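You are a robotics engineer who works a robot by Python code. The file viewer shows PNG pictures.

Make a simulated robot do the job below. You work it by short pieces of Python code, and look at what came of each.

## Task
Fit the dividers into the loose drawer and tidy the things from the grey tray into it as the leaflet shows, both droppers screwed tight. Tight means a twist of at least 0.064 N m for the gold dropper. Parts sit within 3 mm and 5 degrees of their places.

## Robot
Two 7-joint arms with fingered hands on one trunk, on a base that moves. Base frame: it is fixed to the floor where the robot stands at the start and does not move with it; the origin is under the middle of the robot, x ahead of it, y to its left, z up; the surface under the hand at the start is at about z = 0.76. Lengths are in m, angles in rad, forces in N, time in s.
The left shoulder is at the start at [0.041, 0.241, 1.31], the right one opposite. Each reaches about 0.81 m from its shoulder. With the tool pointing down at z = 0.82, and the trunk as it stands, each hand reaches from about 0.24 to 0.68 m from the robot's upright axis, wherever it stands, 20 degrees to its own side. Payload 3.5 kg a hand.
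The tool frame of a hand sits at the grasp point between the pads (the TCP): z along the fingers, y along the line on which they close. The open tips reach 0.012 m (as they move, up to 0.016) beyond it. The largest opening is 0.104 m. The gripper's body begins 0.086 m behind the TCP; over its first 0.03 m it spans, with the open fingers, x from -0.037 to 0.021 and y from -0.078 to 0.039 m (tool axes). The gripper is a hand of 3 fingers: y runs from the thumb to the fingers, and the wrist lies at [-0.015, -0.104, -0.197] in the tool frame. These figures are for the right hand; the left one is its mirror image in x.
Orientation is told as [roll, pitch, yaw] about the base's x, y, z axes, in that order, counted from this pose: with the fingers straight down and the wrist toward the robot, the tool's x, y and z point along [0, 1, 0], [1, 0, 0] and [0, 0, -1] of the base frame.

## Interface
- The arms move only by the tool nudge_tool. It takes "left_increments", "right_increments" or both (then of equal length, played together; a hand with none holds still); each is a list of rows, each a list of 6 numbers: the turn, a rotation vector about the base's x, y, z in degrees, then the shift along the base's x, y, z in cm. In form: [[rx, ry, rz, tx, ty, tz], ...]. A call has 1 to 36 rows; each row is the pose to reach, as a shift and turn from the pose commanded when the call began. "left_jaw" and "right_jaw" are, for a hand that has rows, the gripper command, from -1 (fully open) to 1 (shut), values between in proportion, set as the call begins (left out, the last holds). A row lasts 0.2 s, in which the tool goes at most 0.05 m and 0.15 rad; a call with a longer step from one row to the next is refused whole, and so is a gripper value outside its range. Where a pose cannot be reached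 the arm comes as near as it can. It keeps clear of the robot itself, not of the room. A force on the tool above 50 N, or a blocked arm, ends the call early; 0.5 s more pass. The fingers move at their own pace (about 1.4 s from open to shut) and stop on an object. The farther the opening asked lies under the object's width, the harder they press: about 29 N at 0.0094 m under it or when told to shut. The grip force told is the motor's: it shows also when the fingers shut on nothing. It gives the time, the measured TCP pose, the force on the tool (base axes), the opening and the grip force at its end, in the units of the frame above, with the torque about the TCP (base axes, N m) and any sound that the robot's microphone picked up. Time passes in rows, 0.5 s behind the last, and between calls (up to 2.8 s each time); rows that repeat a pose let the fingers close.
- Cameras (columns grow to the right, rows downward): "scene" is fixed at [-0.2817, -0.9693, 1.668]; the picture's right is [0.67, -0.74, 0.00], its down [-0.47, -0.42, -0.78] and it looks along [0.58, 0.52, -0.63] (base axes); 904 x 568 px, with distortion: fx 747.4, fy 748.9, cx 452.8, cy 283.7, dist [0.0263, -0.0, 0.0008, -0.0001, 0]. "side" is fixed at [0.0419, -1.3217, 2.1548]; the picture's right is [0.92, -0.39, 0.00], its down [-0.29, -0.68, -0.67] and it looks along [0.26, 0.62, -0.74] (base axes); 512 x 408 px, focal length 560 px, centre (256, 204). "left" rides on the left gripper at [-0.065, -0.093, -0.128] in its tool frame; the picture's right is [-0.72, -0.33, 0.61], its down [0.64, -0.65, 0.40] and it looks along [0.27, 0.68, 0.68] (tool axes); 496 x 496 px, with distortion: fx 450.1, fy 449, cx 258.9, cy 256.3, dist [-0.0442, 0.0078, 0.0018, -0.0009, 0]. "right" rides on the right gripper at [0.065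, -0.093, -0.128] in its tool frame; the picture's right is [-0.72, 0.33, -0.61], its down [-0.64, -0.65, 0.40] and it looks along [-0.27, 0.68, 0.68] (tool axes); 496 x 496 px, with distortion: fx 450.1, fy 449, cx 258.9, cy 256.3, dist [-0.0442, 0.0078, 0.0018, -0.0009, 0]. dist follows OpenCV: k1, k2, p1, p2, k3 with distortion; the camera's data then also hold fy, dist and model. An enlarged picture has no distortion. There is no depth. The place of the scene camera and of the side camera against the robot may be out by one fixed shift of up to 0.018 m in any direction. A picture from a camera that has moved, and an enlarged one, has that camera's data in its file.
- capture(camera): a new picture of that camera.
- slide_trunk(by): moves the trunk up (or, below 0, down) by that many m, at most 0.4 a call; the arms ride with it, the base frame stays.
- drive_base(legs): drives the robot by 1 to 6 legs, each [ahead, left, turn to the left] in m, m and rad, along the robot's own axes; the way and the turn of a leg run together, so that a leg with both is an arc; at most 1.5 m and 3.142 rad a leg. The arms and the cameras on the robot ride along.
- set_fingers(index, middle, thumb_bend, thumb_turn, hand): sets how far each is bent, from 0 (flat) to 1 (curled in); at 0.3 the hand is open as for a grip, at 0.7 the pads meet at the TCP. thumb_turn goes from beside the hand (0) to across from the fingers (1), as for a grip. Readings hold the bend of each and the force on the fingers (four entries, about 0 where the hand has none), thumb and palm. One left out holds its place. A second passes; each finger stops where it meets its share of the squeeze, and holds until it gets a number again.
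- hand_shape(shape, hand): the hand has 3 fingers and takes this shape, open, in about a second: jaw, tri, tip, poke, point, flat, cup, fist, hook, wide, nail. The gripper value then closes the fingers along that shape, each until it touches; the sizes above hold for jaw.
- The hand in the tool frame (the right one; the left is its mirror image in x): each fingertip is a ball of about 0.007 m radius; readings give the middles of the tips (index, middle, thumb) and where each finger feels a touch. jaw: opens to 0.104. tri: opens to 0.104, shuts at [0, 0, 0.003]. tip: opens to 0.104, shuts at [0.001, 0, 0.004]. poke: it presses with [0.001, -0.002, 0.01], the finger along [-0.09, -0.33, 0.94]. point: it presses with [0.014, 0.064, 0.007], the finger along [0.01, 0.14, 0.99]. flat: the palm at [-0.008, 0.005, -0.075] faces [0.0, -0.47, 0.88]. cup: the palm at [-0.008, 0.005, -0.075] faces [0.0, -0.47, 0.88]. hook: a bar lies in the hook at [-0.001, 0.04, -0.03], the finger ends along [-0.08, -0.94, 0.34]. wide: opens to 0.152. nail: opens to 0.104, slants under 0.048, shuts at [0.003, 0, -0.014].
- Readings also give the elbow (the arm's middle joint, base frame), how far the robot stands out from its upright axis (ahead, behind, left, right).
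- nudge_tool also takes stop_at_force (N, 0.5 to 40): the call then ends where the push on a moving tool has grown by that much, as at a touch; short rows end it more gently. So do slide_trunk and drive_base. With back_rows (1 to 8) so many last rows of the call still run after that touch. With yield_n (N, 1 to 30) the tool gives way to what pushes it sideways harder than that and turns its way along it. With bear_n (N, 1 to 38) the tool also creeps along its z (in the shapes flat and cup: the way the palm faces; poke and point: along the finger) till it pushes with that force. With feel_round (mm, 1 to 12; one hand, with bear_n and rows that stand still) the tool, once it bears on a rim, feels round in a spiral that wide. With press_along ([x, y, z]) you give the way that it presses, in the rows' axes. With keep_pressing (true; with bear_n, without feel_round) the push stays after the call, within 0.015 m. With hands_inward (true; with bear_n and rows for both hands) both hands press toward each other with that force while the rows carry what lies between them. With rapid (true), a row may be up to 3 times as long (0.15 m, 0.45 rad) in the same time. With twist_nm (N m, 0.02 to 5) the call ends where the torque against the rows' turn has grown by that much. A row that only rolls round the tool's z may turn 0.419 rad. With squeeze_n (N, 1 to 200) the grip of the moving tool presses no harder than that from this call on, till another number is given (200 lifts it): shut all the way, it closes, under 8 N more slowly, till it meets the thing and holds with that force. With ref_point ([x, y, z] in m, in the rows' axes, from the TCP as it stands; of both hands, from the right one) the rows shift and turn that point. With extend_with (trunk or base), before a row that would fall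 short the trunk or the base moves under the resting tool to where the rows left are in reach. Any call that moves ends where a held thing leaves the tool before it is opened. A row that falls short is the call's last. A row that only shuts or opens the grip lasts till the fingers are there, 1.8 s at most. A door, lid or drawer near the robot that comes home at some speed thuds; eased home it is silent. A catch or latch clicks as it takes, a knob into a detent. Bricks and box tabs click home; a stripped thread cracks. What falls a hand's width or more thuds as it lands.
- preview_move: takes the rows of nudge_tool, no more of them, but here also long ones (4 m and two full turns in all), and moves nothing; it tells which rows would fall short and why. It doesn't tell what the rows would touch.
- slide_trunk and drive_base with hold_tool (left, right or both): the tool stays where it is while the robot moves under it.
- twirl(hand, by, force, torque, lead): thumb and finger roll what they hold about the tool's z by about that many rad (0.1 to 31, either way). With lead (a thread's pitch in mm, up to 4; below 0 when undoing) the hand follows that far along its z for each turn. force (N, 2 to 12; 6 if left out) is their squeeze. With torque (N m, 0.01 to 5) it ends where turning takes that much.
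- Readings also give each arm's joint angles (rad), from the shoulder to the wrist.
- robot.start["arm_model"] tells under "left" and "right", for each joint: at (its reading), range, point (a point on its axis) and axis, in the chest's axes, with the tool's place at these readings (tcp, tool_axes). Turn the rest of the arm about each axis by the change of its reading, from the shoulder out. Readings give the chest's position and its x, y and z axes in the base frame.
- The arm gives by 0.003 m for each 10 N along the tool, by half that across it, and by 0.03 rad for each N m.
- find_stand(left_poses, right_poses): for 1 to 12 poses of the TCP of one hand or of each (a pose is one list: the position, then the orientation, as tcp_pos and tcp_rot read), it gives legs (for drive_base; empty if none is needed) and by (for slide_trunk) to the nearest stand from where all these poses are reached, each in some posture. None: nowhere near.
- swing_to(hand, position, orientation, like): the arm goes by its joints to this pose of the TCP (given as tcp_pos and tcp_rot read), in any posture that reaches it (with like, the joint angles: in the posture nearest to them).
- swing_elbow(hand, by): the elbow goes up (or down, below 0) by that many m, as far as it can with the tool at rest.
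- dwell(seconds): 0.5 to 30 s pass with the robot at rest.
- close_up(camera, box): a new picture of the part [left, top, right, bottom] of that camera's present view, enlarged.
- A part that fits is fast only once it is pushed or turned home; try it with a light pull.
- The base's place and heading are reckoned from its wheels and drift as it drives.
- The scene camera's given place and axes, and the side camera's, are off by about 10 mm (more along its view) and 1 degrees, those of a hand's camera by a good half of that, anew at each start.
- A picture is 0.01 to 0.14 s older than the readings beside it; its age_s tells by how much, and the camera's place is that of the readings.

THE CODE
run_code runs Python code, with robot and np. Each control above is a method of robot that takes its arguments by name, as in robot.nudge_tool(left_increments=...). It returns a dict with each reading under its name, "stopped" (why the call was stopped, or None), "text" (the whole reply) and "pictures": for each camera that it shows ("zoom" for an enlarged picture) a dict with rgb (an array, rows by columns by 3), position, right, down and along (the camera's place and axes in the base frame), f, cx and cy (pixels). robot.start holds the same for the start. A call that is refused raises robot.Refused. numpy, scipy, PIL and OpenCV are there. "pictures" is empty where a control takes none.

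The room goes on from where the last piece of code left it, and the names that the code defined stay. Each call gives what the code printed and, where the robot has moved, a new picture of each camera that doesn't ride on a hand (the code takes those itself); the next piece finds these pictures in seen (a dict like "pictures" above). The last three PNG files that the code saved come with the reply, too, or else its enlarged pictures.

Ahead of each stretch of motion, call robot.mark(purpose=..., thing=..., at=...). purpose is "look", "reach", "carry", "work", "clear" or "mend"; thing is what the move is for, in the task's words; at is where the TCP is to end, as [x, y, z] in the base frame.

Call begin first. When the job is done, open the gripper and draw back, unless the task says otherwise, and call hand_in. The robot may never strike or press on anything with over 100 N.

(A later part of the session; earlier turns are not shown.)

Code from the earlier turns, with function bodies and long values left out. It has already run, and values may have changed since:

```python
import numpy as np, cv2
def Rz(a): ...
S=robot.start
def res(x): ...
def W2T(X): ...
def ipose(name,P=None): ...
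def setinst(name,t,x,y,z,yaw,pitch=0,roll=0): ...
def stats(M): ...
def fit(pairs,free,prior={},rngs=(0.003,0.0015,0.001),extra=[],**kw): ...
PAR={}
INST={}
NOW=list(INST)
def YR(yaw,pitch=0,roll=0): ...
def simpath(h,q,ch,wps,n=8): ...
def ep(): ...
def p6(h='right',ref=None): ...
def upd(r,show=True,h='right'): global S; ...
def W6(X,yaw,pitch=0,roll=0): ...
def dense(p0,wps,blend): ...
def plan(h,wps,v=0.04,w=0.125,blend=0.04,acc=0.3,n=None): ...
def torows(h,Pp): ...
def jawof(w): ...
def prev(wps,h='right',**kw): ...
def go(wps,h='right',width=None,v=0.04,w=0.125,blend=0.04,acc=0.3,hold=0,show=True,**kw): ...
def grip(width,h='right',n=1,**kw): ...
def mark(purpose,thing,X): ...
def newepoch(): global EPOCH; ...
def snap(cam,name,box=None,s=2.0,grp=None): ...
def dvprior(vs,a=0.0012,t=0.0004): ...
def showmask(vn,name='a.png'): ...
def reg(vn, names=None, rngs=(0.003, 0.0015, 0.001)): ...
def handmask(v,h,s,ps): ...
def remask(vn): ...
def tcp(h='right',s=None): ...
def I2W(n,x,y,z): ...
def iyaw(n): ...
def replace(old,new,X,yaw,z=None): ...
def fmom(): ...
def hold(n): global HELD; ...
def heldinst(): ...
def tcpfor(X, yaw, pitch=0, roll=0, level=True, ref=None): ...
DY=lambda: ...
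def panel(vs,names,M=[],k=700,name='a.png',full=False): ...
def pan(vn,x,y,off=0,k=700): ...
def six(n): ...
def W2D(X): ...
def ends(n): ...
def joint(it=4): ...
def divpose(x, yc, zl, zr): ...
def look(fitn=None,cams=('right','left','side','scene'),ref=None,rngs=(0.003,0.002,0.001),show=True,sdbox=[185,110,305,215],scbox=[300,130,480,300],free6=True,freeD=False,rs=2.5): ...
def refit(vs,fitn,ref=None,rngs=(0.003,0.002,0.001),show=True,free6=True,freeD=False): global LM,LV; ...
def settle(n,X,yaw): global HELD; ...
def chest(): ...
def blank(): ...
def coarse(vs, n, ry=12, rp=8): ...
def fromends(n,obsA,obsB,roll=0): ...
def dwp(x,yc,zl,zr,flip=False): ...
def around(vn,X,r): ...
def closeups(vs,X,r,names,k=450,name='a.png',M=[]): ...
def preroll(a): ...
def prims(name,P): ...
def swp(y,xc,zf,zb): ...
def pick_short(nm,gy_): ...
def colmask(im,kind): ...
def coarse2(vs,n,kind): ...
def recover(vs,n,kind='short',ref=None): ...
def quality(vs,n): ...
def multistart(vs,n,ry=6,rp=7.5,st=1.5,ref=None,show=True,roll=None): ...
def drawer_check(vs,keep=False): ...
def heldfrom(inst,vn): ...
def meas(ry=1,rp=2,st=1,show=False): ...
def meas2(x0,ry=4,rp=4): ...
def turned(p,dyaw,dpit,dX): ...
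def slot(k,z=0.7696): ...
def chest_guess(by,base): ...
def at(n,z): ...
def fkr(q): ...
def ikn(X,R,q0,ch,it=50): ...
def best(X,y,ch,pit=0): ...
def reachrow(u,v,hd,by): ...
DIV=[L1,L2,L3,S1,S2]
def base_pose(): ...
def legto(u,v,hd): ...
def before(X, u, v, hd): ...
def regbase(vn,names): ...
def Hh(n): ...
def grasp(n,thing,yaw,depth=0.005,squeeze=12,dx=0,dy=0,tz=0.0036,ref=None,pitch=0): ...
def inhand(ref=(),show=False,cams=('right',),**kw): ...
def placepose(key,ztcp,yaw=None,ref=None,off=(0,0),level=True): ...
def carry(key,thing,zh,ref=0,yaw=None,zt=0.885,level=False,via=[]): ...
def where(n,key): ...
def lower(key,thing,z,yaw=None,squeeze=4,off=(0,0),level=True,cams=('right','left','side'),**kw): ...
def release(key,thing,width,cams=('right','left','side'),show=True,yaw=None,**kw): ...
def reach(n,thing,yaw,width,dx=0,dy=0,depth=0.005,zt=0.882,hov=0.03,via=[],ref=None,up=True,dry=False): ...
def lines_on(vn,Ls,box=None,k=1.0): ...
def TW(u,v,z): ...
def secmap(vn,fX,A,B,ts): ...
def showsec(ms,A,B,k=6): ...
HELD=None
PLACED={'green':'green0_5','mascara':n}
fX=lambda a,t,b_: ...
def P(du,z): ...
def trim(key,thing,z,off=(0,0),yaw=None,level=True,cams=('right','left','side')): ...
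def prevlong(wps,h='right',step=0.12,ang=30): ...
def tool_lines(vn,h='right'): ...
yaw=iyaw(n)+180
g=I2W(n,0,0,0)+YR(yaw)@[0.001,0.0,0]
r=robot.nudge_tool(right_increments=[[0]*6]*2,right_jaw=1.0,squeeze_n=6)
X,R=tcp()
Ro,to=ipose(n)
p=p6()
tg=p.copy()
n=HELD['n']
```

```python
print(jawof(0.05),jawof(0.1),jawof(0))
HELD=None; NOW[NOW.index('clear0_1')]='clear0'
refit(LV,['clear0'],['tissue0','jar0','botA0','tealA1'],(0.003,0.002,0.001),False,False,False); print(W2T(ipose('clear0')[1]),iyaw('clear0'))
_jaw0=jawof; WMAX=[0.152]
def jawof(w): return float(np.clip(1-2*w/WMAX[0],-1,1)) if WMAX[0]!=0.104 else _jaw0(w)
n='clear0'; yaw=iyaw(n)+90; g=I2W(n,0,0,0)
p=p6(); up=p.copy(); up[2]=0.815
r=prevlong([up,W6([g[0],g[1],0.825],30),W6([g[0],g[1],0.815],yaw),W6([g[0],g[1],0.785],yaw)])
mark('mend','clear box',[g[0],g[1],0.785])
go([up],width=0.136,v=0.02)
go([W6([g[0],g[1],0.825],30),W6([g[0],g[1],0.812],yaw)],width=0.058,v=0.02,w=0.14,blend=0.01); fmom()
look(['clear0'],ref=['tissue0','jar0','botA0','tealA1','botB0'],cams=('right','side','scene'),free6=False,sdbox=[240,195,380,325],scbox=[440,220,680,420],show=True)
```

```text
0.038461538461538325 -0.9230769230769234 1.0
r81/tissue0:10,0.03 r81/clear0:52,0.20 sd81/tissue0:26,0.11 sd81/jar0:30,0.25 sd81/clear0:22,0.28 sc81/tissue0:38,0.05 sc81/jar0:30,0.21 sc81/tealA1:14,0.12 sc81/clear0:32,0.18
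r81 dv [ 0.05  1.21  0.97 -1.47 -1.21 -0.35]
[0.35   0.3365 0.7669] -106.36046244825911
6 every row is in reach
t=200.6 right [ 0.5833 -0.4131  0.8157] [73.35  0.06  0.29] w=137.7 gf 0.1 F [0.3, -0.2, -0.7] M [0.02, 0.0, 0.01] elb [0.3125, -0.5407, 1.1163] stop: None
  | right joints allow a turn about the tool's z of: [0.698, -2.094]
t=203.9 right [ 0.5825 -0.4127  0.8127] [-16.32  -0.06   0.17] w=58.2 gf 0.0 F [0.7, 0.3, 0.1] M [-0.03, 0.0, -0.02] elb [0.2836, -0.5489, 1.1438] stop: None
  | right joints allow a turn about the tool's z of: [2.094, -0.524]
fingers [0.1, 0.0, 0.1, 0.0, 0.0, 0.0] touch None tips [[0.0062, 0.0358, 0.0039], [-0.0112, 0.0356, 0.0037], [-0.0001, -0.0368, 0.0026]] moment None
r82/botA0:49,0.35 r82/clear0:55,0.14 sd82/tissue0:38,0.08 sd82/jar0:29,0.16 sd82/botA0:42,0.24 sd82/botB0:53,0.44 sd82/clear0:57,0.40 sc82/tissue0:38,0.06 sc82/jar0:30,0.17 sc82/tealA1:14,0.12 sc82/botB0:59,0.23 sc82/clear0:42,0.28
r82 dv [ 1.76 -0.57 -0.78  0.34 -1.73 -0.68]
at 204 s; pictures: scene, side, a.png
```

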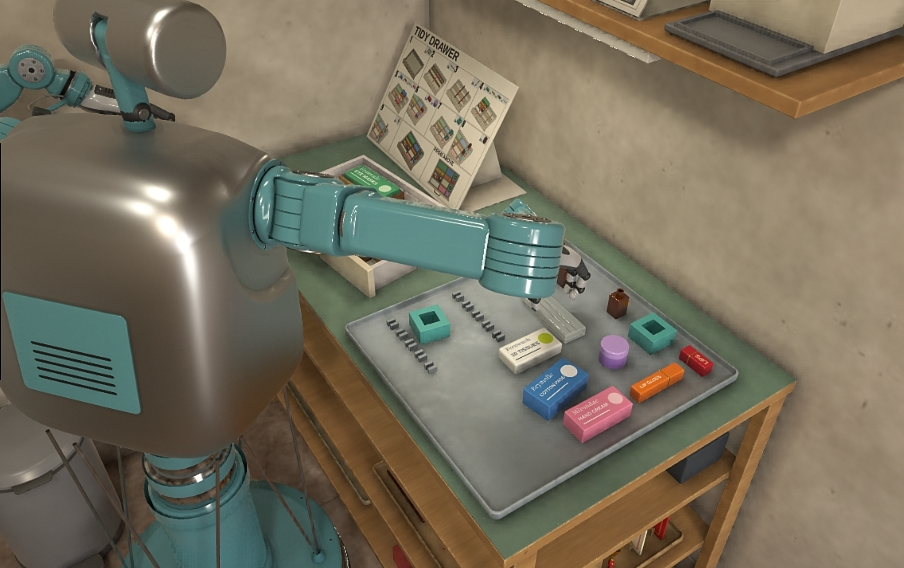

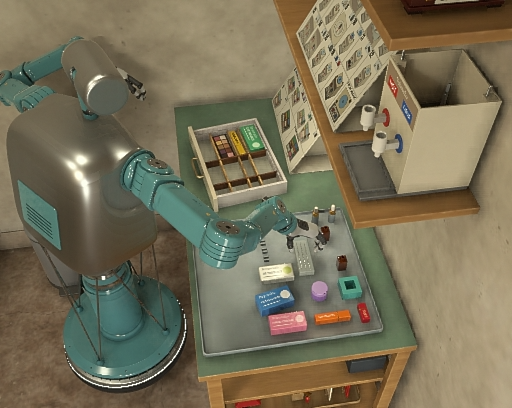

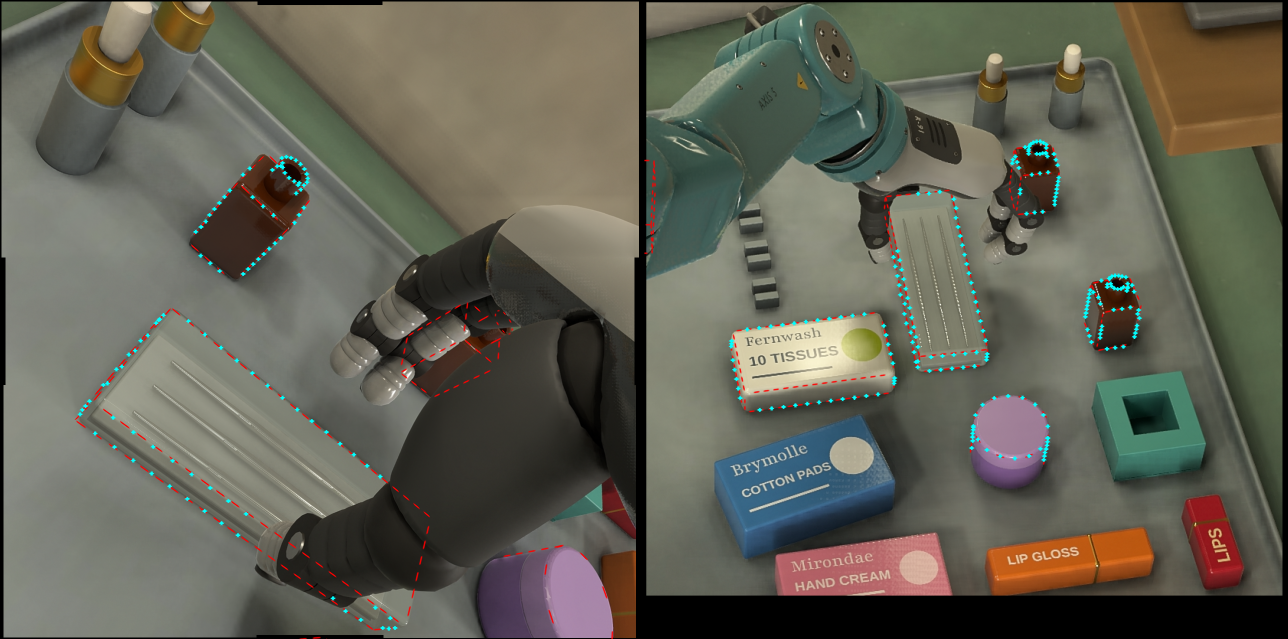

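```python
def tipsin(n):
    X,R=tcp(); Ro,to=ipose(n); return np.array([Ro.T@(X+R@np.array(t)-to)*1000 for t in S['right_fingertips']])
def grasp2(n,thing,yaw,ref,depth=0.0045,squeeze=8,dx=0,dy=0,width=None,boxes={},cams=('right','side','scene'),tol=0.0013):
    g=I2W(n,dx,dy,Hh(n)-depth+0.0034); mark('reach',thing,g)
    go([W6(g+[0,0,0.014],yaw),W6(g,yaw)],width=width,v=[0.012,0.005],blend=0.004,stop_at_force=3)
    if S['stopped']: return False
    look([n],ref=ref,cams=cams,free6=False,show=False,**boxes); g=I2W(n,dx,dy,Hh(n)-depth+0.0034); e=p6()[:3]-g; print('err mm',np.round(e*1000,1))
    if abs(e[2])>tol or np.hypot(*e[:2])>0.003:
        go([W6(g,yaw)],v=0.003,stop_at_force=3)
    grip(0.0,squeeze_n=squeeze); fmom()
    look([n],ref=ref,cams=cams,free6=False,show=False,**boxes); hold(n); print('TCP in part',np.round(-HELD['R'].T@HELD['t']*1000,1),'tips',np.round(tipsin(n),1).tolist()); blank(); return True
BX=dict(sdbox=[240,195,380,325],scbox=[440,220,680,420])
grasp2('clear0','clear box',iyaw('clear0')+90,['tissue0','jar0','botA0','botB0'],depth=0.004,boxes=BX)
```

```text
t=205.5 right [ 0.5799 -0.4164  0.7835] [-16.43   0.34  -0.23] w=58.2 gf 0.0 F [0.7, 0.1, -0.3] M [-0.01, 0.01, -0.01] elb [0.2965, -0.5434, 1.1352] stop: None
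  | right joints allow a turn about the tool's z of: [2.094, -0.524]
r83/tissue0:3,0.09 r83/botA0:50,0.24 r83/clear0:35,0.09 sd83/tissue0:38,0.09 sd83/jar0:29,0.16 sd83/botA0:56,0.24 sd83/botB0:50,0.39 sd83/clear0:46,0.18 sc83/tissue0:38,0.06 sc83/jar0:30,0.18 sc83/botB0:58,0.20 sc83/clear0:34,0.35
r83 dv [ 1.48 -0.25 -2.04  0.09 -1.4   0.17]
err mm [-1.4 -2.1 -0.6]
t=207.0 right [ 0.5798 -0.4164  0.7836] [-16.26   0.17  -0.29] w=39.8 gf 8.3 F [0.1, 0.0, -0.5] M [0.01, -0.03, 0.01] elb [0.2965, -0.5434, 1.1352] stop: None
  | left_mean force: [-0.01, -0.07, 0.15] | right_mean force: [0.22, -0.2, 0.13] | right_touch: [[0.0058, 0.0224, 0.0044], [-0.0108, 0.0225, 0.0047], [-0.0004, -0.0242, 0.0029]] | right joints allow a turn about the tool's z of: [2.094, -0.524]
fingers [4.8, 2.8, 0.0, 0.0, 7.5, 0.0] touch [[0.0058, 0.0224, 0.0044], [-0.0108, 0.0225, 0.0047], [-0.0004, -0.0242, 0.0029]] tips [[0.0062, 0.0267, 0.0044], [-0.0112, 0.028, 0.004], [-0.0002, -0.0301, 0.0038]] moment -0.0005999999999999972
r84/tissue0:2,0.39 r84/botA0:50,0.26 r84/clear0:40,0.22 sd84/tissue0:38,0.09 sd84/jar0:29,0.17 sd84/botA0:57,0.24 sd84/botB0:52,0.44 sd84/clear0:32,0.10 sc84/tissue0:38,0.07 sc84/jar0:30,0.19 sc84/botB0:57,0.19 sc84/clear0:31,0.33
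r84 dv [ 1.75  0.26 -1.92  0.34 -1.45  0.1 ]
TCP in part [ 2.3  1.3 16.8] tips [[-3.9, 28.0, 12.3], [13.5, 29.3, 12.7], [2.4, -28.8, 13.1]]
at 207 s; pictures: scene, side, a.png
```

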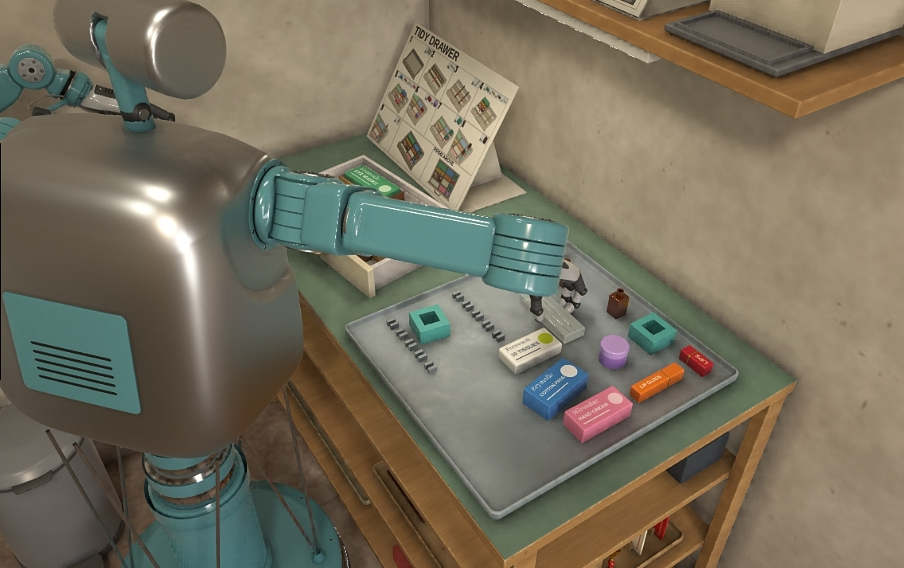

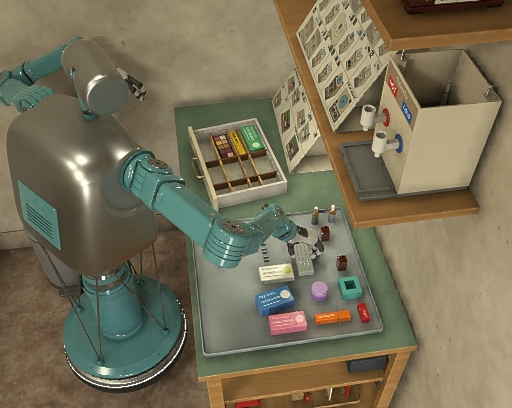

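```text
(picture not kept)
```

```python
p=p6(); tg=placepose('clear',0.86,ref=0,level=False); via=[W6([0.565,-0.13,0.885],-10)]
r=prevlong([np.r_[p[:2],0.875,p[3:]]]+via+[np.r_[tg[:2],0.885,tg[3:]],tg,np.r_[tg[:2],0.835,tg[3:]]])
if 'every row' in r['text']:
    carry('clear','clear box',0.86,via=via); fmom()
    look(ref=['D']+DIV,cams=('right','left','side'),show=True); where(HELD['n'],'clear'); print(-HELD['R'].T@HELD['t'])
```

```text
9 every row is in reach
t=211.8 right [0.4722 0.1444 0.8607] [-6.35 -0.29 -0.17] w=39.6 gf 8.1 F [0.7, 1.1, 0.2] M [-0.01, 0.01, 0.0] elb [0.467, -0.113, 1.1078] stop: None
  | right_touch: [[0.0063, 0.0215, 0.0045], [-0.0102, 0.0222, 0.0033], [0.0, -0.0235, 0.003]] | right joints allow a turn about the tool's z of: [1.396, -3.491]
fingers [4.6, 2.9, 0.1, 0.0, 7.4, 0.1] touch [[0.0063, 0.0215, 0.0045], [-0.0102, 0.0222, 0.0033], [0.0, -0.0235, 0.003]] tips [[0.006, 0.0258, 0.004], [-0.0112, 0.028, 0.004], [-0.0002, -0.0301, 0.0038]] moment 0.0006000000000000033
r85/D:145,0.11 r85/L1_3:26,0.05 r85/L2_4:25,0.09 r85/L3b_5:40,0.30 r85/S1_11:11,0.15 r85/S2_19:1,0.01 r85/clear0_2:36,0.28 l85/D:324,0.26 l85/L1_3:59,0.31 l85/L2_4:74,0.21 l85/L3b_5:89,0.20 l85/S1_11:15,0.15 l85/S2_19:57,0.07 l85/clear0_2:62,0.23 sd85/D:175,0.17 sd85/L1_3:32,0.27 sd85/L2_4:26,0.13 sd85/L3b_5:22,0.51 sd85/S1_11:40,0.09 sd85/S2_19:53,0.11
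r85 dv [-1.67  0.38 -0.51 -1.08 -1.54 -0.46]
clear0_2 off slot mm [-0.9  0.2 73.6] yaw -1.7 pitch -1.0 roll -2.3
[ 0.0015 -0.0001  0.017 ]
at 212 s; pictures: scene, side, a.png
```

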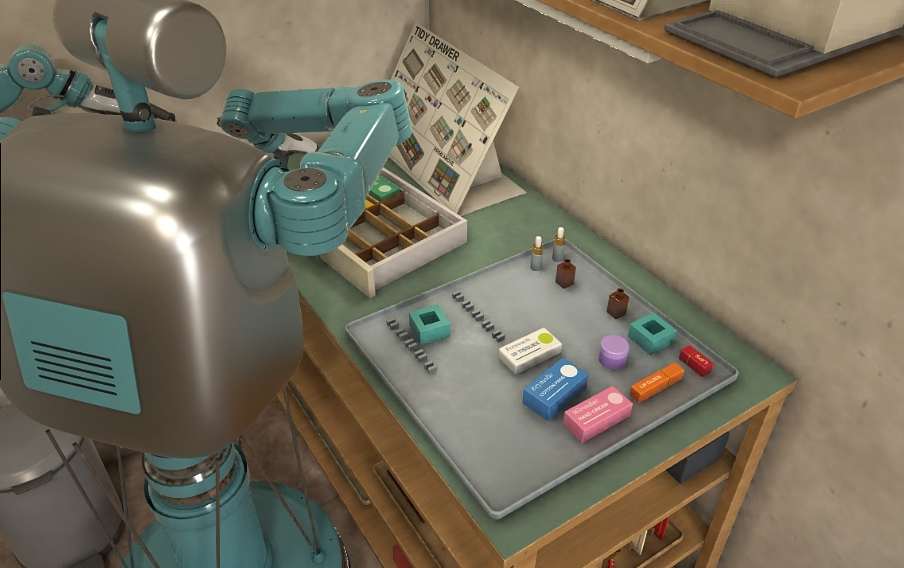

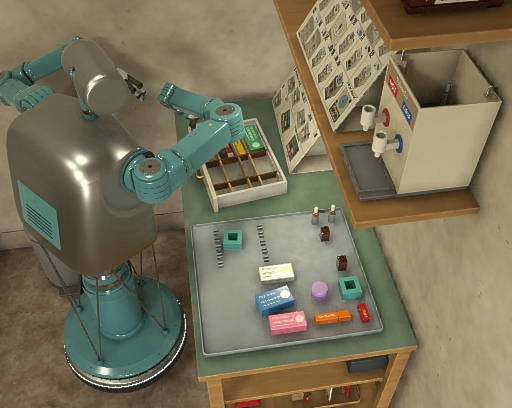

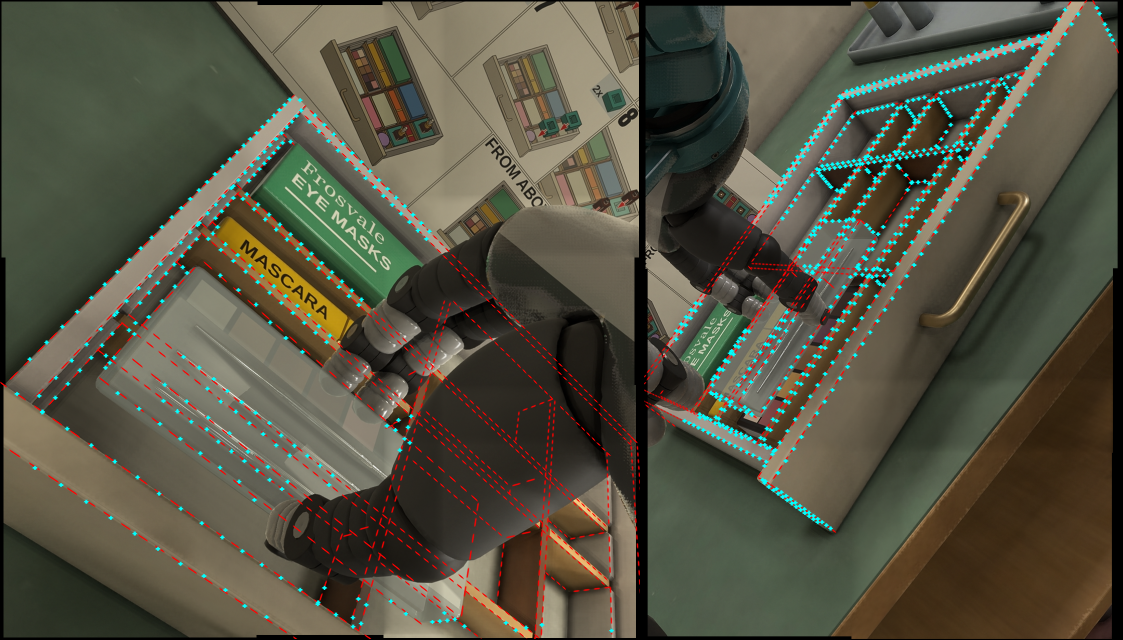

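```python
n=HELD['n']; panel(LV[:2],[n],[m for m in LM if n in str(m.get('name',m.get('n',''))) ] if isinstance(LM[0],dict) else [],full=True,k=760)
```

```text
Traceback (most recent call last):
  File "code132", line 1, in <module>
    n=HELD['n']; panel(LV[:2],[n],[m for m in LM if n in str(m.get('name',m.get('n',''))) ] if isinstance(LM[0],dict) else [],full=True,k=760)
                                                             ^^^^^
AttributeError: 'NoneType' object has no attribute 'get'
at 212 s; pictures: none, as the robot has not moved
```

```python
n=HELD['n']; panel(LV[:2],[n],[],full=True,k=760)
```

```text
at 212 s; pictures: a.png
```

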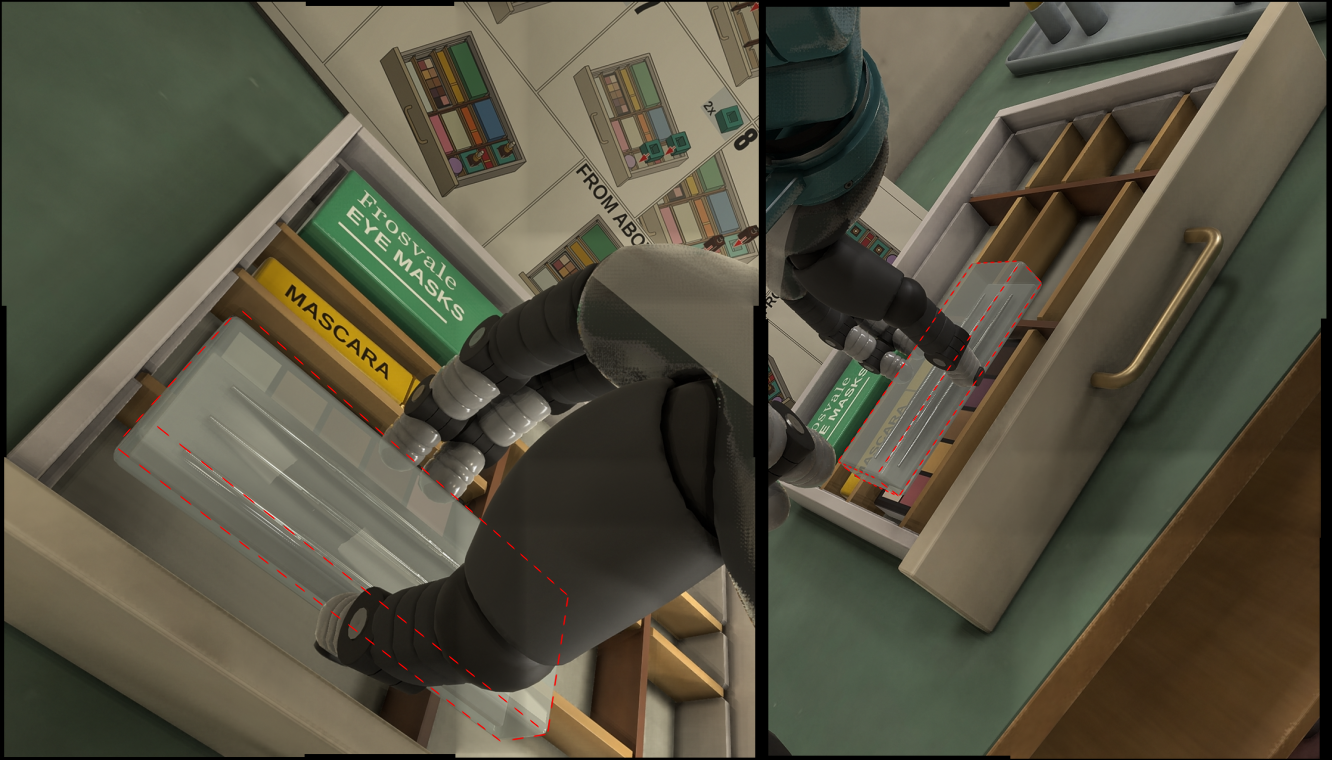

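```python
tg=placepose('clear',0.840,level=False,off=(-0.0005,0)); tg[3]-=0.7; tg[5]=0.5; print(tg); mark('carry','clear box',tg)
go([tg],v=0.006,w=0.02,stop_at_force=2,squeeze_n=5); fmom()
look(ref=['D']+DIV,cams=('right','left','side'),show=False); where(HELD['n'],'clear'); panel(LV[:2],[HELD['n']],[],full=True,k=760); print(p6())
```

```text
[ 0.4717  0.1425  0.84   -5.3966  0.      0.5   ]
t=213.2 right [0.4726 0.1428 0.8406] [-5.37  0.06  0.86] w=40.7 gf 4.8 F [-0.3, 0.3, -0.1] M [-0.01, 0.01, 0.02] elb [0.4688, -0.1162, 1.0984] stop: None
  | right_touch: [[0.0043, 0.0222, 0.0038], [-0.0112, 0.0218, 0.0041], [0.0002, -0.0238, 0.0024]] | right joints allow a turn about the tool's z of: [1.571, -1.571]
fingers [3.4, 1.6, 0.1, 0.0, 4.8, 0.0] touch [[0.0043, 0.0222, 0.0038], [-0.0112, 0.0218, 0.0041], [0.0002, -0.0238, 0.0024]] tips [[0.0046, 0.0273, 0.0039], [-0.0112, 0.028, 0.004], [-0.0002, -0.0301, 0.0038]] moment 0.0042600000000000025
r86/D:155,0.20 r86/L1_3:24,0.06 r86/L2_4:22,0.08 r86/L3b_5:21,0.28 r86/S1_11:6,0.11 r86/S2_19:2,0.06 r86/clear0_3:31,0.29 l86/D:287,0.22 l86/L1_3:56,0.24 l86/L2_4:78,0.16 l86/L3b_5:70,0.24 l86/S1_11:8,0.25 l86/S2_19:57,0.06 l86/clear0_3:60,0.24 sd86/D:174,0.17 sd86/L1_3:29,0.28 sd86/L2_4:24,0.13 sd86/L3b_5:19,0.44 sd86/S1_11:35,0.09 sd86/S2_19:53,0.11
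r86 dv [-0.72 -2.18 -0.36  0.05 -0.69 -0.66]
clear0_3 off slot mm [-0.5  0.4 54.5] yaw -1.0 pitch 0.9 roll -2.9
[ 0.4727  0.1421  0.8399 -5.3944 -0.071   0.8302]
at 213 s; pictures: scene, side, a.png
```

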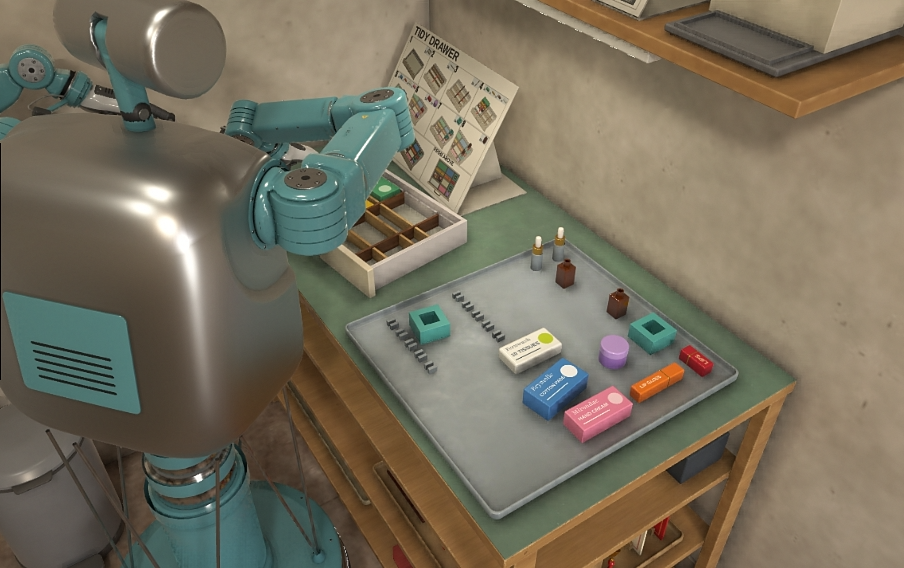

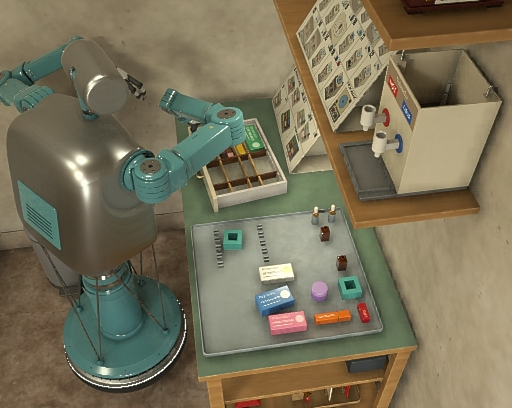

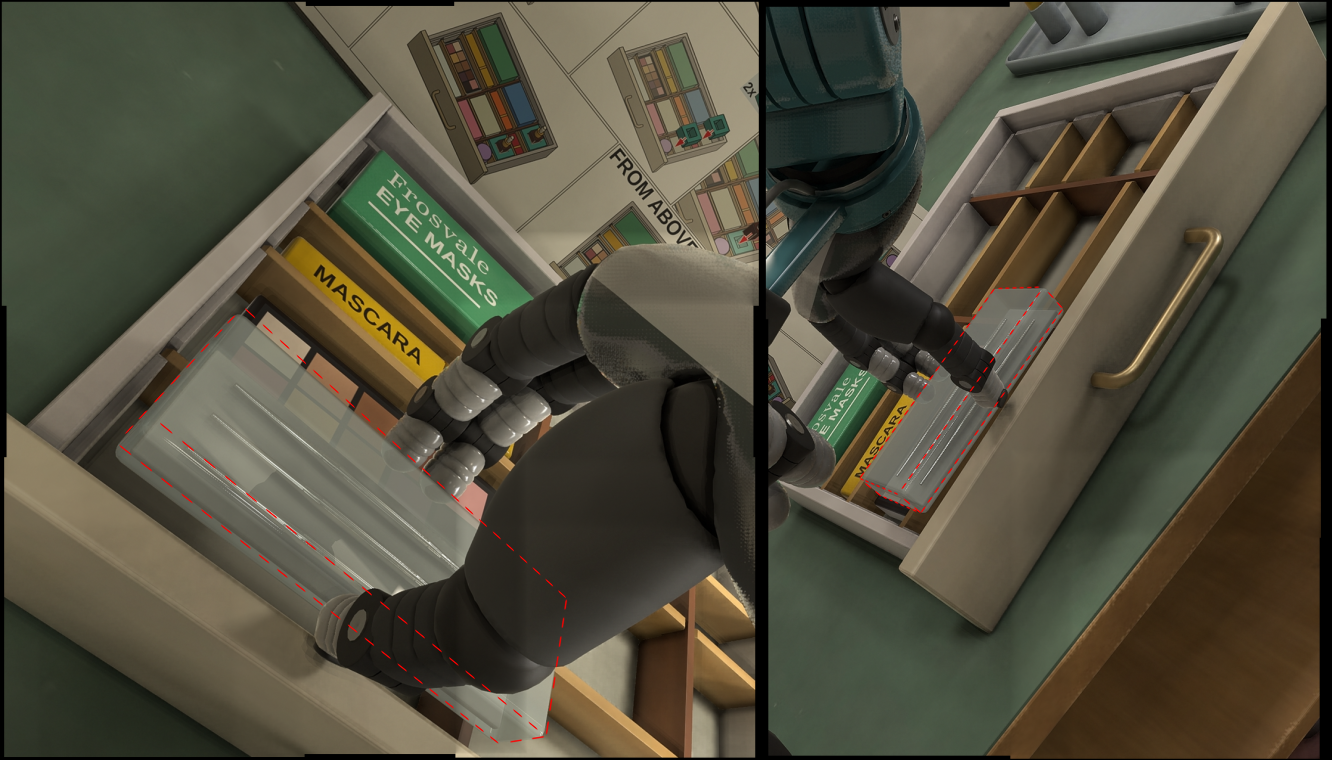

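```python
n=HELD['n']; print((W2D(p6()[:3])-W2D(slot('clear')))*1000)
X0=ipose(n)[1].copy(); y0=iyaw(n)
for dx,rl in [(-0.0015,0),(-0.002,-1.5),(-0.001,1.5)]:
    X=X0+Rz(np.radians(DY()))@[dx,0,-0.0008]; setinst(n,INST[n],*X,np.radians(y0)); PAR[n+':roll']=np.radians(rl); PAR[n+':pitch']=0.01
    pr={n+':'+a:(PAR[n+':'+a],s) for a,s in(('x',0.004),('y',0.004),('z',0.002),('yaw',0.1),('pitch',0.05),('roll',0.05))}
    M,sd=fit([(v,n) for v in LV[:2]],six(n),pr,rngs=(0.0015,0.001,0.0007)); print(stats(M)); where(n,'clear')
panel(LV[:2],[n],M,full=True,k=760); hold(n)
```

```text
[ 1.1814 -1.6105 70.336 ]
r86/clear0_3:39,0.17 l86/clear0_3:58,0.23
clear0_3 off slot mm [-1.7  0.7 54.5] yaw 0.3 pitch 1.2 roll 0.0
r86/clear0_3:40,0.22 l86/clear0_3:59,0.24
clear0_3 off slot mm [-0.9  0.3 53.2] yaw -0.5 pitch 0.3 roll -1.5
r86/clear0_3:40,0.18 l86/clear0_3:58,0.26
clear0_3 off slot mm [-1.8  0.7 54.6] yaw 0.3 pitch 1.3 roll 0.2
at 213 s; pictures: a.png
```

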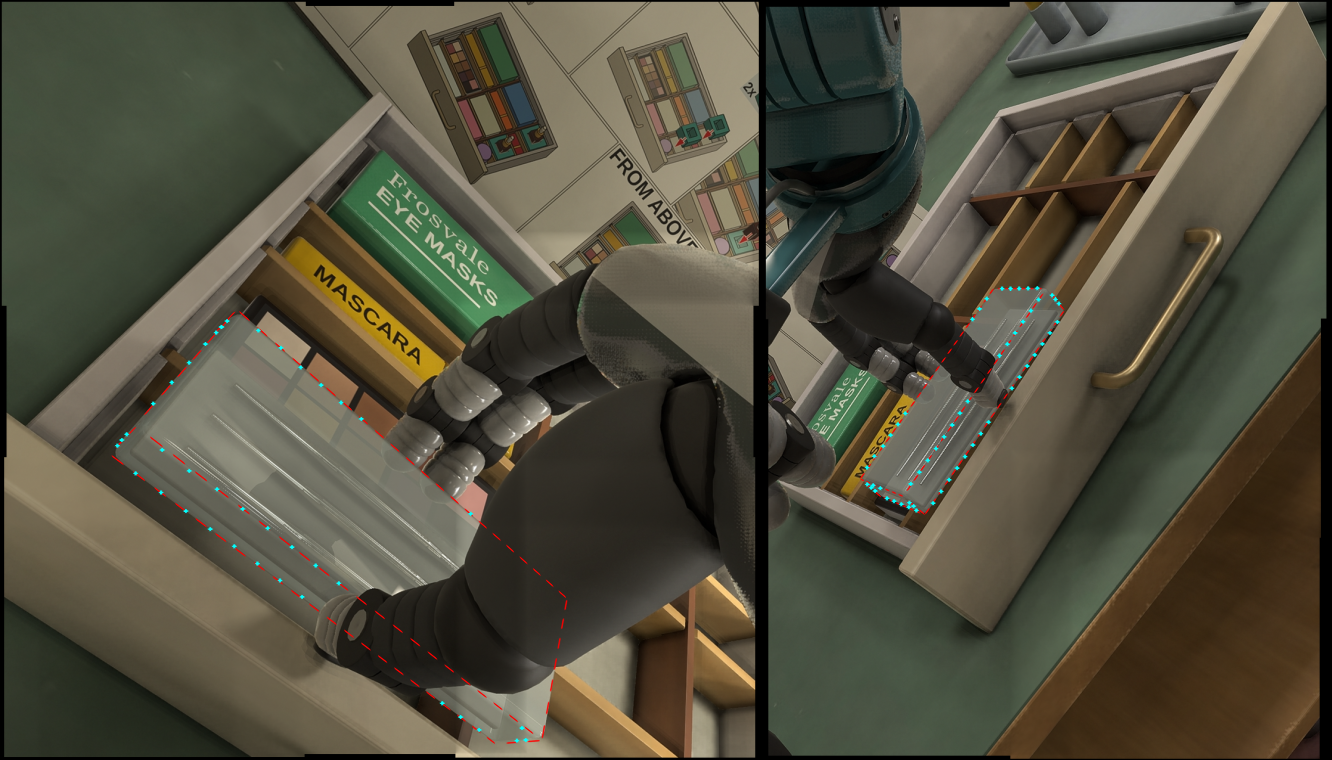

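```python
tg=p6(); tg[:3]+=Rz(np.radians(DY()))@[0.0016,-0.0006,0]; mark('carry','clear box',tg); go([tg],v=0.003,stop_at_force=2)
look(ref=['D']+DIV,cams=('right','left','side'),show=False,rngs=(0.0015,0.001,0.0007)); d=where(HELD['n'],'clear')
if np.hypot(d[0],d[1])<1.5 and not S['stopped']:
    PLACED['clear']=release('clear','clear box',0.052,show=False); panel(LV[:2],[PLACED['clear']],[],full=True,k=760)
```

```text
t=213.7 right [0.4747 0.1418 0.8405] [-5.37  0.06  0.86] w=40.9 gf 4.9 F [-0.2, -0.9, -0.5] M [0.0, 0.0, -0.01] elb [0.4656, -0.1167, 1.0938] stop: None
  | right_touch: [[0.006, 0.0222, 0.0036], [-0.0104, 0.0218, 0.004], [0.0001, -0.0234, 0.0038]] | right joints allow a turn about the tool's z of: [1.571, -1.571]
r87/D:147,0.12 r87/L1_3:24,0.03 r87/L2_4:21,0.11 r87/L3b_5:15,0.17 r87/S1_11:6,0.18 r87/S2_19:1,0.18 r87/clear0_4:39,0.16 l87/D:286,0.20 l87/L1_3:56,0.27 l87/L2_4:73,0.16 l87/L3b_5:63,0.17 l87/S1_11:7,0.26 l87/S2_19:57,0.06 l87/clear0_4:54,0.31 sd87/D:174,0.17 sd87/L1_3:29,0.28 sd87/L2_4:24,0.13 sd87/L3b_5:19,0.43 sd87/S1_11:35,0.09 sd87/S2_19:53,0.11
r87 dv [-0.19 -1.    1.11 -1.4   0.21 -0.09]
clear0_4 off slot mm [ 0.1  1.  54.3] yaw 0.1 pitch 1.6 roll -0.3
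t=214.8 right [0.4747 0.1417 0.8408] [-5.37  0.06  0.86] w=51.2 gf 0.0 F [0.2, -0.1, 0.0] M [0.01, 0.02, 0.0] elb [0.4656, -0.1167, 1.0938] stop: None
  | left_mean force: [0.08, 0.06, -0.24] | right_mean force: [-0.18, -0.03, -0.2] | right joints allow a turn about the tool's z of: [1.571, -1.571]
fingers [0.1, 0.0, 0.0, 0.0, 0.1, 0.0] touch None tips [[0.0065, 0.0335, 0.0037], [-0.0108, 0.0327, 0.004], [0.0005, -0.034, 0.003]] moment None
r88/D:152,0.18 r88/L1_3:24,0.09 r88/L2_4:22,0.18 r88/L3b_5:35,0.15 r88/S1_11:3,0.08 r88/S2_19:1,0.18 r88/clear0_4:19,0.09 l88/D:287,0.26 l88/L1_3:54,0.23 l88/L2_4:81,0.15 l88/L3b_5:82,0.19 l88/S1_11:21,0.11 l88/S2_19:57,0.07 l88/clear0_4:14,0.22 sd88/D:175,0.18 sd88/L1_3:29,0.27 sd88/L2_4:24,0.13 sd88/L3b_5:19,0.43 sd88/S1_11:35,0.10 sd88/S2_19:53,0.11
r88 dv [-1.93 -1.28  0.61 -1.    0.34 -0.45]
clear0_4 off slot mm [1.2 1.5 0. ] yaw -2.2 pitch 0.0 roll 0.0
at 215 s; pictures: scene, side, a.png
```

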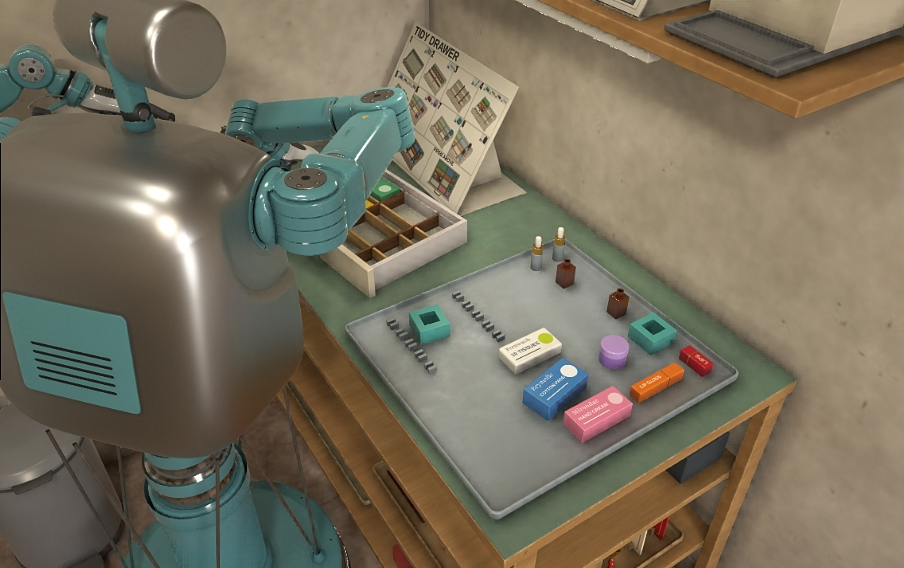

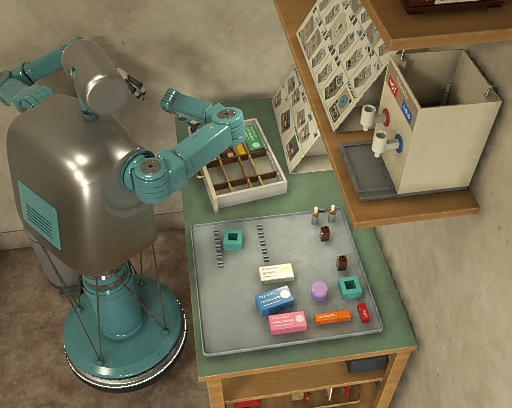

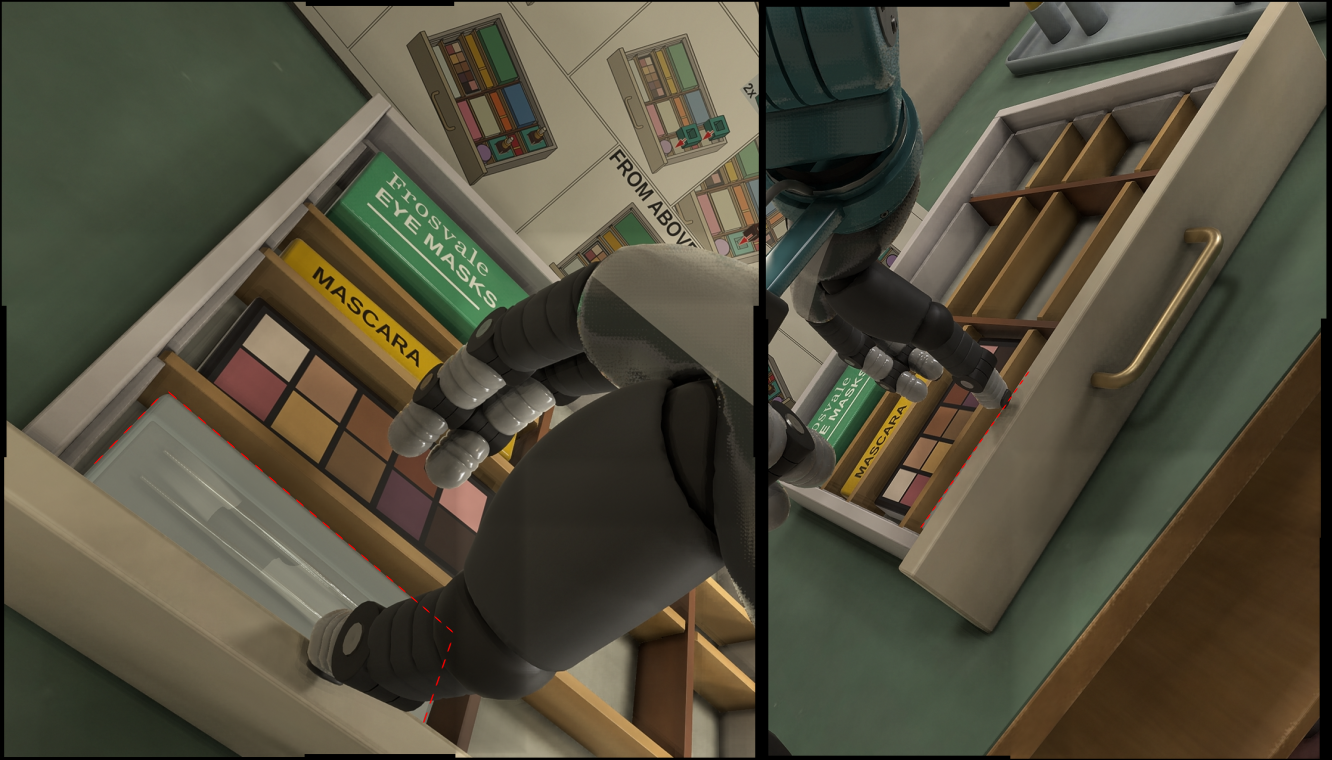

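```python
def P3(n,z): return at(n,z)
def SL(k,z): X=slot(k).copy(); X[2]=z; return X
PH2={'blue':(P3('blue0',0.80),88),'blueL':(P3('blue0',0.80),178),'gloss':(P3('gloss0',0.785),75.5),'glossUp':(P3('gloss0',0.87),75.5),'tis':(P3('tissue0',0.787),75.6),'pink':(P3('pink0',0.794),75.6),'pinkL':(P3('pink0',0.794),165.6),
 'lips':(P3('lips0',0.787),-14),'jar':(P3('jar0',0.80),30),'tA':(P3('tealA1',0.796),66),'tB':(P3('tealB0',0.796),-14.6),'bA':(P3('botA0',0.81),-15),'bB':(P3('botB0',0.81),-15),'dA':(P3('dropA0',0.82),0),'dB':(P3('dropB0',0.82),0),
 '>blue':(SL('blue',0.83),-6),'>gloss':(SL('gloss',0.81),-6),'>tis':(SL('tissue',0.81),-6),'>pink':(SL('pink',0.84),-6),'>pinkL':(SL('pink',0.81),84),'>lips':(SL('lips',0.81),174),'>jar':(SL('jar',0.82),40),'>tA':(SL('tealA',0.83),-6),'>tB':(SL('tealB',0.82),-6),'>tB84':(SL('tealB',0.82),84),'>dB':(SL('tealB',0.88),40),'>dA':(SL('tealA',0.88),40)}
import time; t0=time.time()
for st in [(-0.289,0.507,26,-0.19),(-0.28,0.41,26,-0.19),(-0.28,0.36,26,-0.19)]:
    reachrow(*st); print(time.time()-t0)
```

```text
(-0.289, 0.507, 26, -0.19)  blue 46/0.5 blueL 45/0.1 gloss -- glossUp -- tis 42/0.5 pink 52/0.7 pinkL -- lips 54/0.6 jar 47/0.6 tA 25/0.1 tB 48/0.7 bA 41/0.7 bB 45/0.9 dA 40/0.7 dB 46/1.0 >blue 43/0.5 >gloss 40/0.4 >tis 37/0.4 >pink 33/0.3 >pinkL 34/0.4 >lips 53/0.3 >jar 24/0.0 >tA 38/0.5 >tB 30/0.2 >tB84 35/0.5 >dB 28/0.2 >dA 37/0.6
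2.1873433589935303
(-0.28, 0.41, 26, -0.19)  blue 40/0.5 blueL 41/0.4 gloss 55/0.1 glossUp 54/0.4 tis 37/0.6 pink 45/0.5 pinkL 47/0.2 lips 49/0.8 jar 42/0.7 tA 24/0.0 tB 44/0.9 bA 41/0.8 bB 43/0.8 dA 42/0.8 dB 47/1.0 >blue 51/0.6 >gloss 48/0.5 >tis 45/0.4 >pink 42/0.4 >pinkL 41/0.7 >lips 58/0.2 >jar 31/0.3 >tA 44/0.5 >tB 37/0.4 >tB84 40/0.7 >dB 34/0.4 >dA 42/0.8
4.624913930892944
(-0.28, 0.36, 26, -0.19)  blue 38/0.5 blueL 41/0.3 gloss 53/0.2 glossUp 51/0.5 tis 36/0.5 pink 42/0.5 pinkL 45/0.4 lips 47/0.9 jar 40/0.7 tA 25/0.1 tB 43/0.9 bA 43/0.7 bB 43/0.8 dA 44/0.8 dB 49/1.0 >blue 55/0.4 >gloss 52/0.5 >tis 50/0.5 >pink 47/0.4 >pinkL 45/0.8 >lips -- >jar 35/0.5 >tA 48/0.6 >tB 42/0.4 >tB84 43/0.8 >dB 38/0.6 >dA 46/1.0
6.829622983932495
at 215 s; pictures: none, as the robot has not moved
```

```python
PH_all=dict(PH2)
PH2={k:PH_all[k] for k in ['gloss','pinkL','>lips','>blue','>jar','>dB']}; PH2['tA156']=(P3('tealA1',0.796),156); PH2['tA66']=PH_all['tA']; PH2['>lipsUp']=(SL('lips',0.87),174); PH2['>tA84']=(SL('tealA',0.83),84); PH2['tA-24']=(P3('tealA1',0.796),-24)
for st in [(-0.275,0.42,26,-0.19),(-0.275,0.43,26,-0.19),(-0.275,0.40,35,-0.19),(-0.275,0.38,45,-0.19),(-0.275,0.44,20,-0.19),(-0.275,0.42,26,-0.24)]:
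    reachrow(*st)
```

```text
(-0.275, 0.42, 26, -0.19)  gloss 55/0.1 pinkL 47/0.2 >lips 57/0.3 >blue 49/0.5 >jar 30/0.2 >dB 33/0.4 tA156 35/0.5 tA66 23/0.0 >lipsUp 56/0.2 >tA84 48/1.1 tA-24 --
(-0.275, 0.43, 26, -0.19)  gloss 56/0.1 pinkL 47/0.2 >lips 56/0.3 >blue 49/0.5 >jar 29/0.2 >dB 32/0.3 tA156 35/0.5 tA66 -- >lipsUp 55/0.2 >tA84 47/1.1 tA-24 --
(-0.275, 0.4, 35, -0.19)  gloss 55/0.7 pinkL 46/0.2 >lips 55/0.3 >blue 47/0.5 >jar 28/0.2 >dB 30/0.3 tA156 33/0.4 tA66 -- >lipsUp 54/0.3 >tA84 45/1.0 tA-24 --
(-0.275, 0.38, 45, -0.19)  gloss 55/0.6 pinkL 46/0.1 >lips 52/0.4 >blue 45/0.4 >jar 25/0.1 >dB 28/0.2 tA156 32/0.3 tA66 -- >lipsUp 51/0.3 >tA84 43/0.8 tA-24 --
(-0.275, 0.44, 20, -0.19)  gloss 57/0.5 pinkL 48/0.2 >lips -- >blue 50/0.6 >jar 31/0.3 >dB 34/0.4 tA156 37/0.5 tA66 25/0.0 >lipsUp 57/0.1 >tA84 49/1.1 tA-24 --
(-0.275, 0.42, 26, -0.24)  gloss 54/0.3 pinkL 45/0.2 >lips 55/0.3 >blue 48/0.5 >jar 27/0.2 >dB 31/0.3 tA156 33/0.4 tA66 -- >lipsUp 55/0.2 >tA84 46/1.0 tA-24 --
at 215 s; pictures: none, as the robot has not moved
```

```python
ST=(-0.285,0.40,33)
reachrow(*ST,-0.19)
n='blue0'; g=I2W(n,0,0,0); yaw=iyaw(n)+90; x,y,h=base_pose(); dh=ST[2]-np.degrees(h)
Xb=before([g[0],g[1],0.85],*ST); print(Xb,yaw-dh,legto(*ST),W2T(Xb))
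p=p6(); wps=[np.r_[p[:2]+[0.005,0],0.872,p[3:]],W6([0.56,-0.1,0.882],15),W6([0.53,-0.33,0.87],60),W6(Xb,yaw-dh)]
r=prevlong(wps)
```

```text
(-0.285, 0.4, 33, -0.19)  gloss 56/0.2 pinkL 47/0.2 >lips 56/0.3 >blue 49/0.5 >jar 29/0.2 >dB 32/0.3 tA156 35/0.4 tA66 -- >lipsUp 55/0.2 >tA84 47/1.0 tA-24 --
[ 0.411  -0.4772  0.85  ] 80.96604487550586 [-0.07326229397675577, -0.0814761311800886, 0.12087632269074694] [0.2011 0.2334 0.85  ]
8 every row is in reach
at 215 s; pictures: scene, side
```

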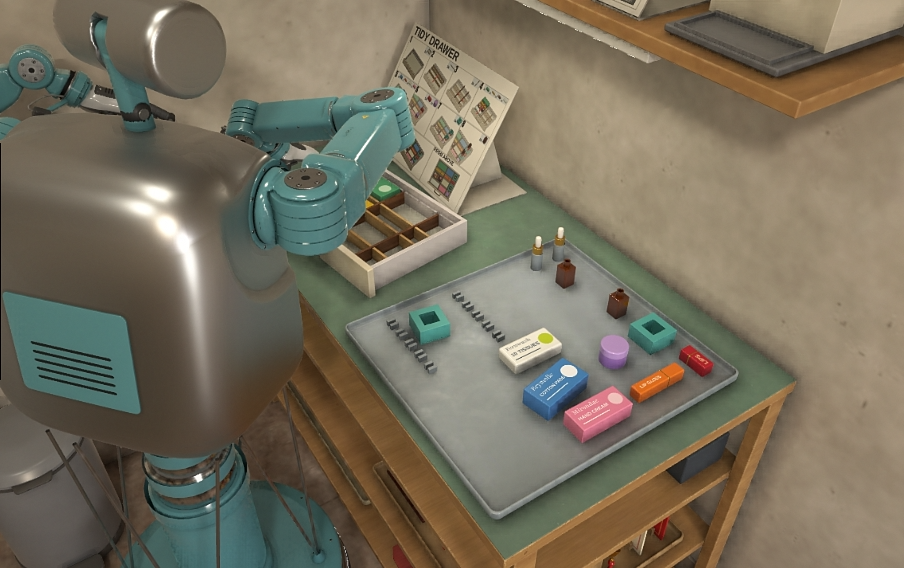

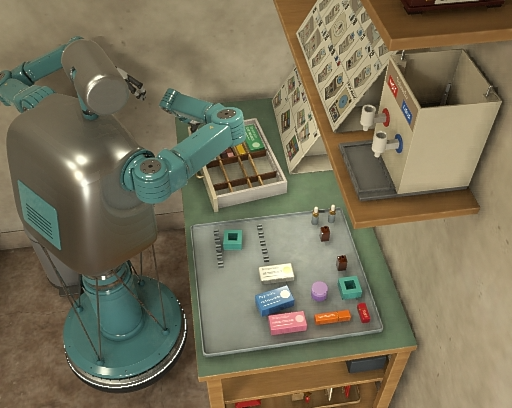

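```python
def B6(X,yaw): return W6(before(np.array(X,float),*ST),yaw-dh)
yawL=iyaw('blue0')+180; sb=slot('blue'); gg=I2W('gloss0',0,0,0)
wps=[np.r_[p[:2]+[0.005,0],0.872,p[3:]],W6([0.56,-0.1,0.882],40),W6([0.53,-0.33,0.87],110),B6([g[0],g[1],0.85],yawL)]
r=prevlong(wps+[B6([g[0],g[1],0.798],yawL),B6([g[0],g[1],0.88],yawL),B6([0.55,-0.27,0.885],130),B6([sb[0],sb[1],0.88],84),B6([sb[0],sb[1],0.81],84),B6([sb[0],sb[1],0.88],84),B6([0.6,-0.3,0.88],80),B6([gg[0],gg[1],0.86],75.5),B6([gg[0],gg[1],0.785],75.5)],step=0.15,ang=40)
```

```text
21 every row is in reach
at 215 s; pictures: scene, side
```

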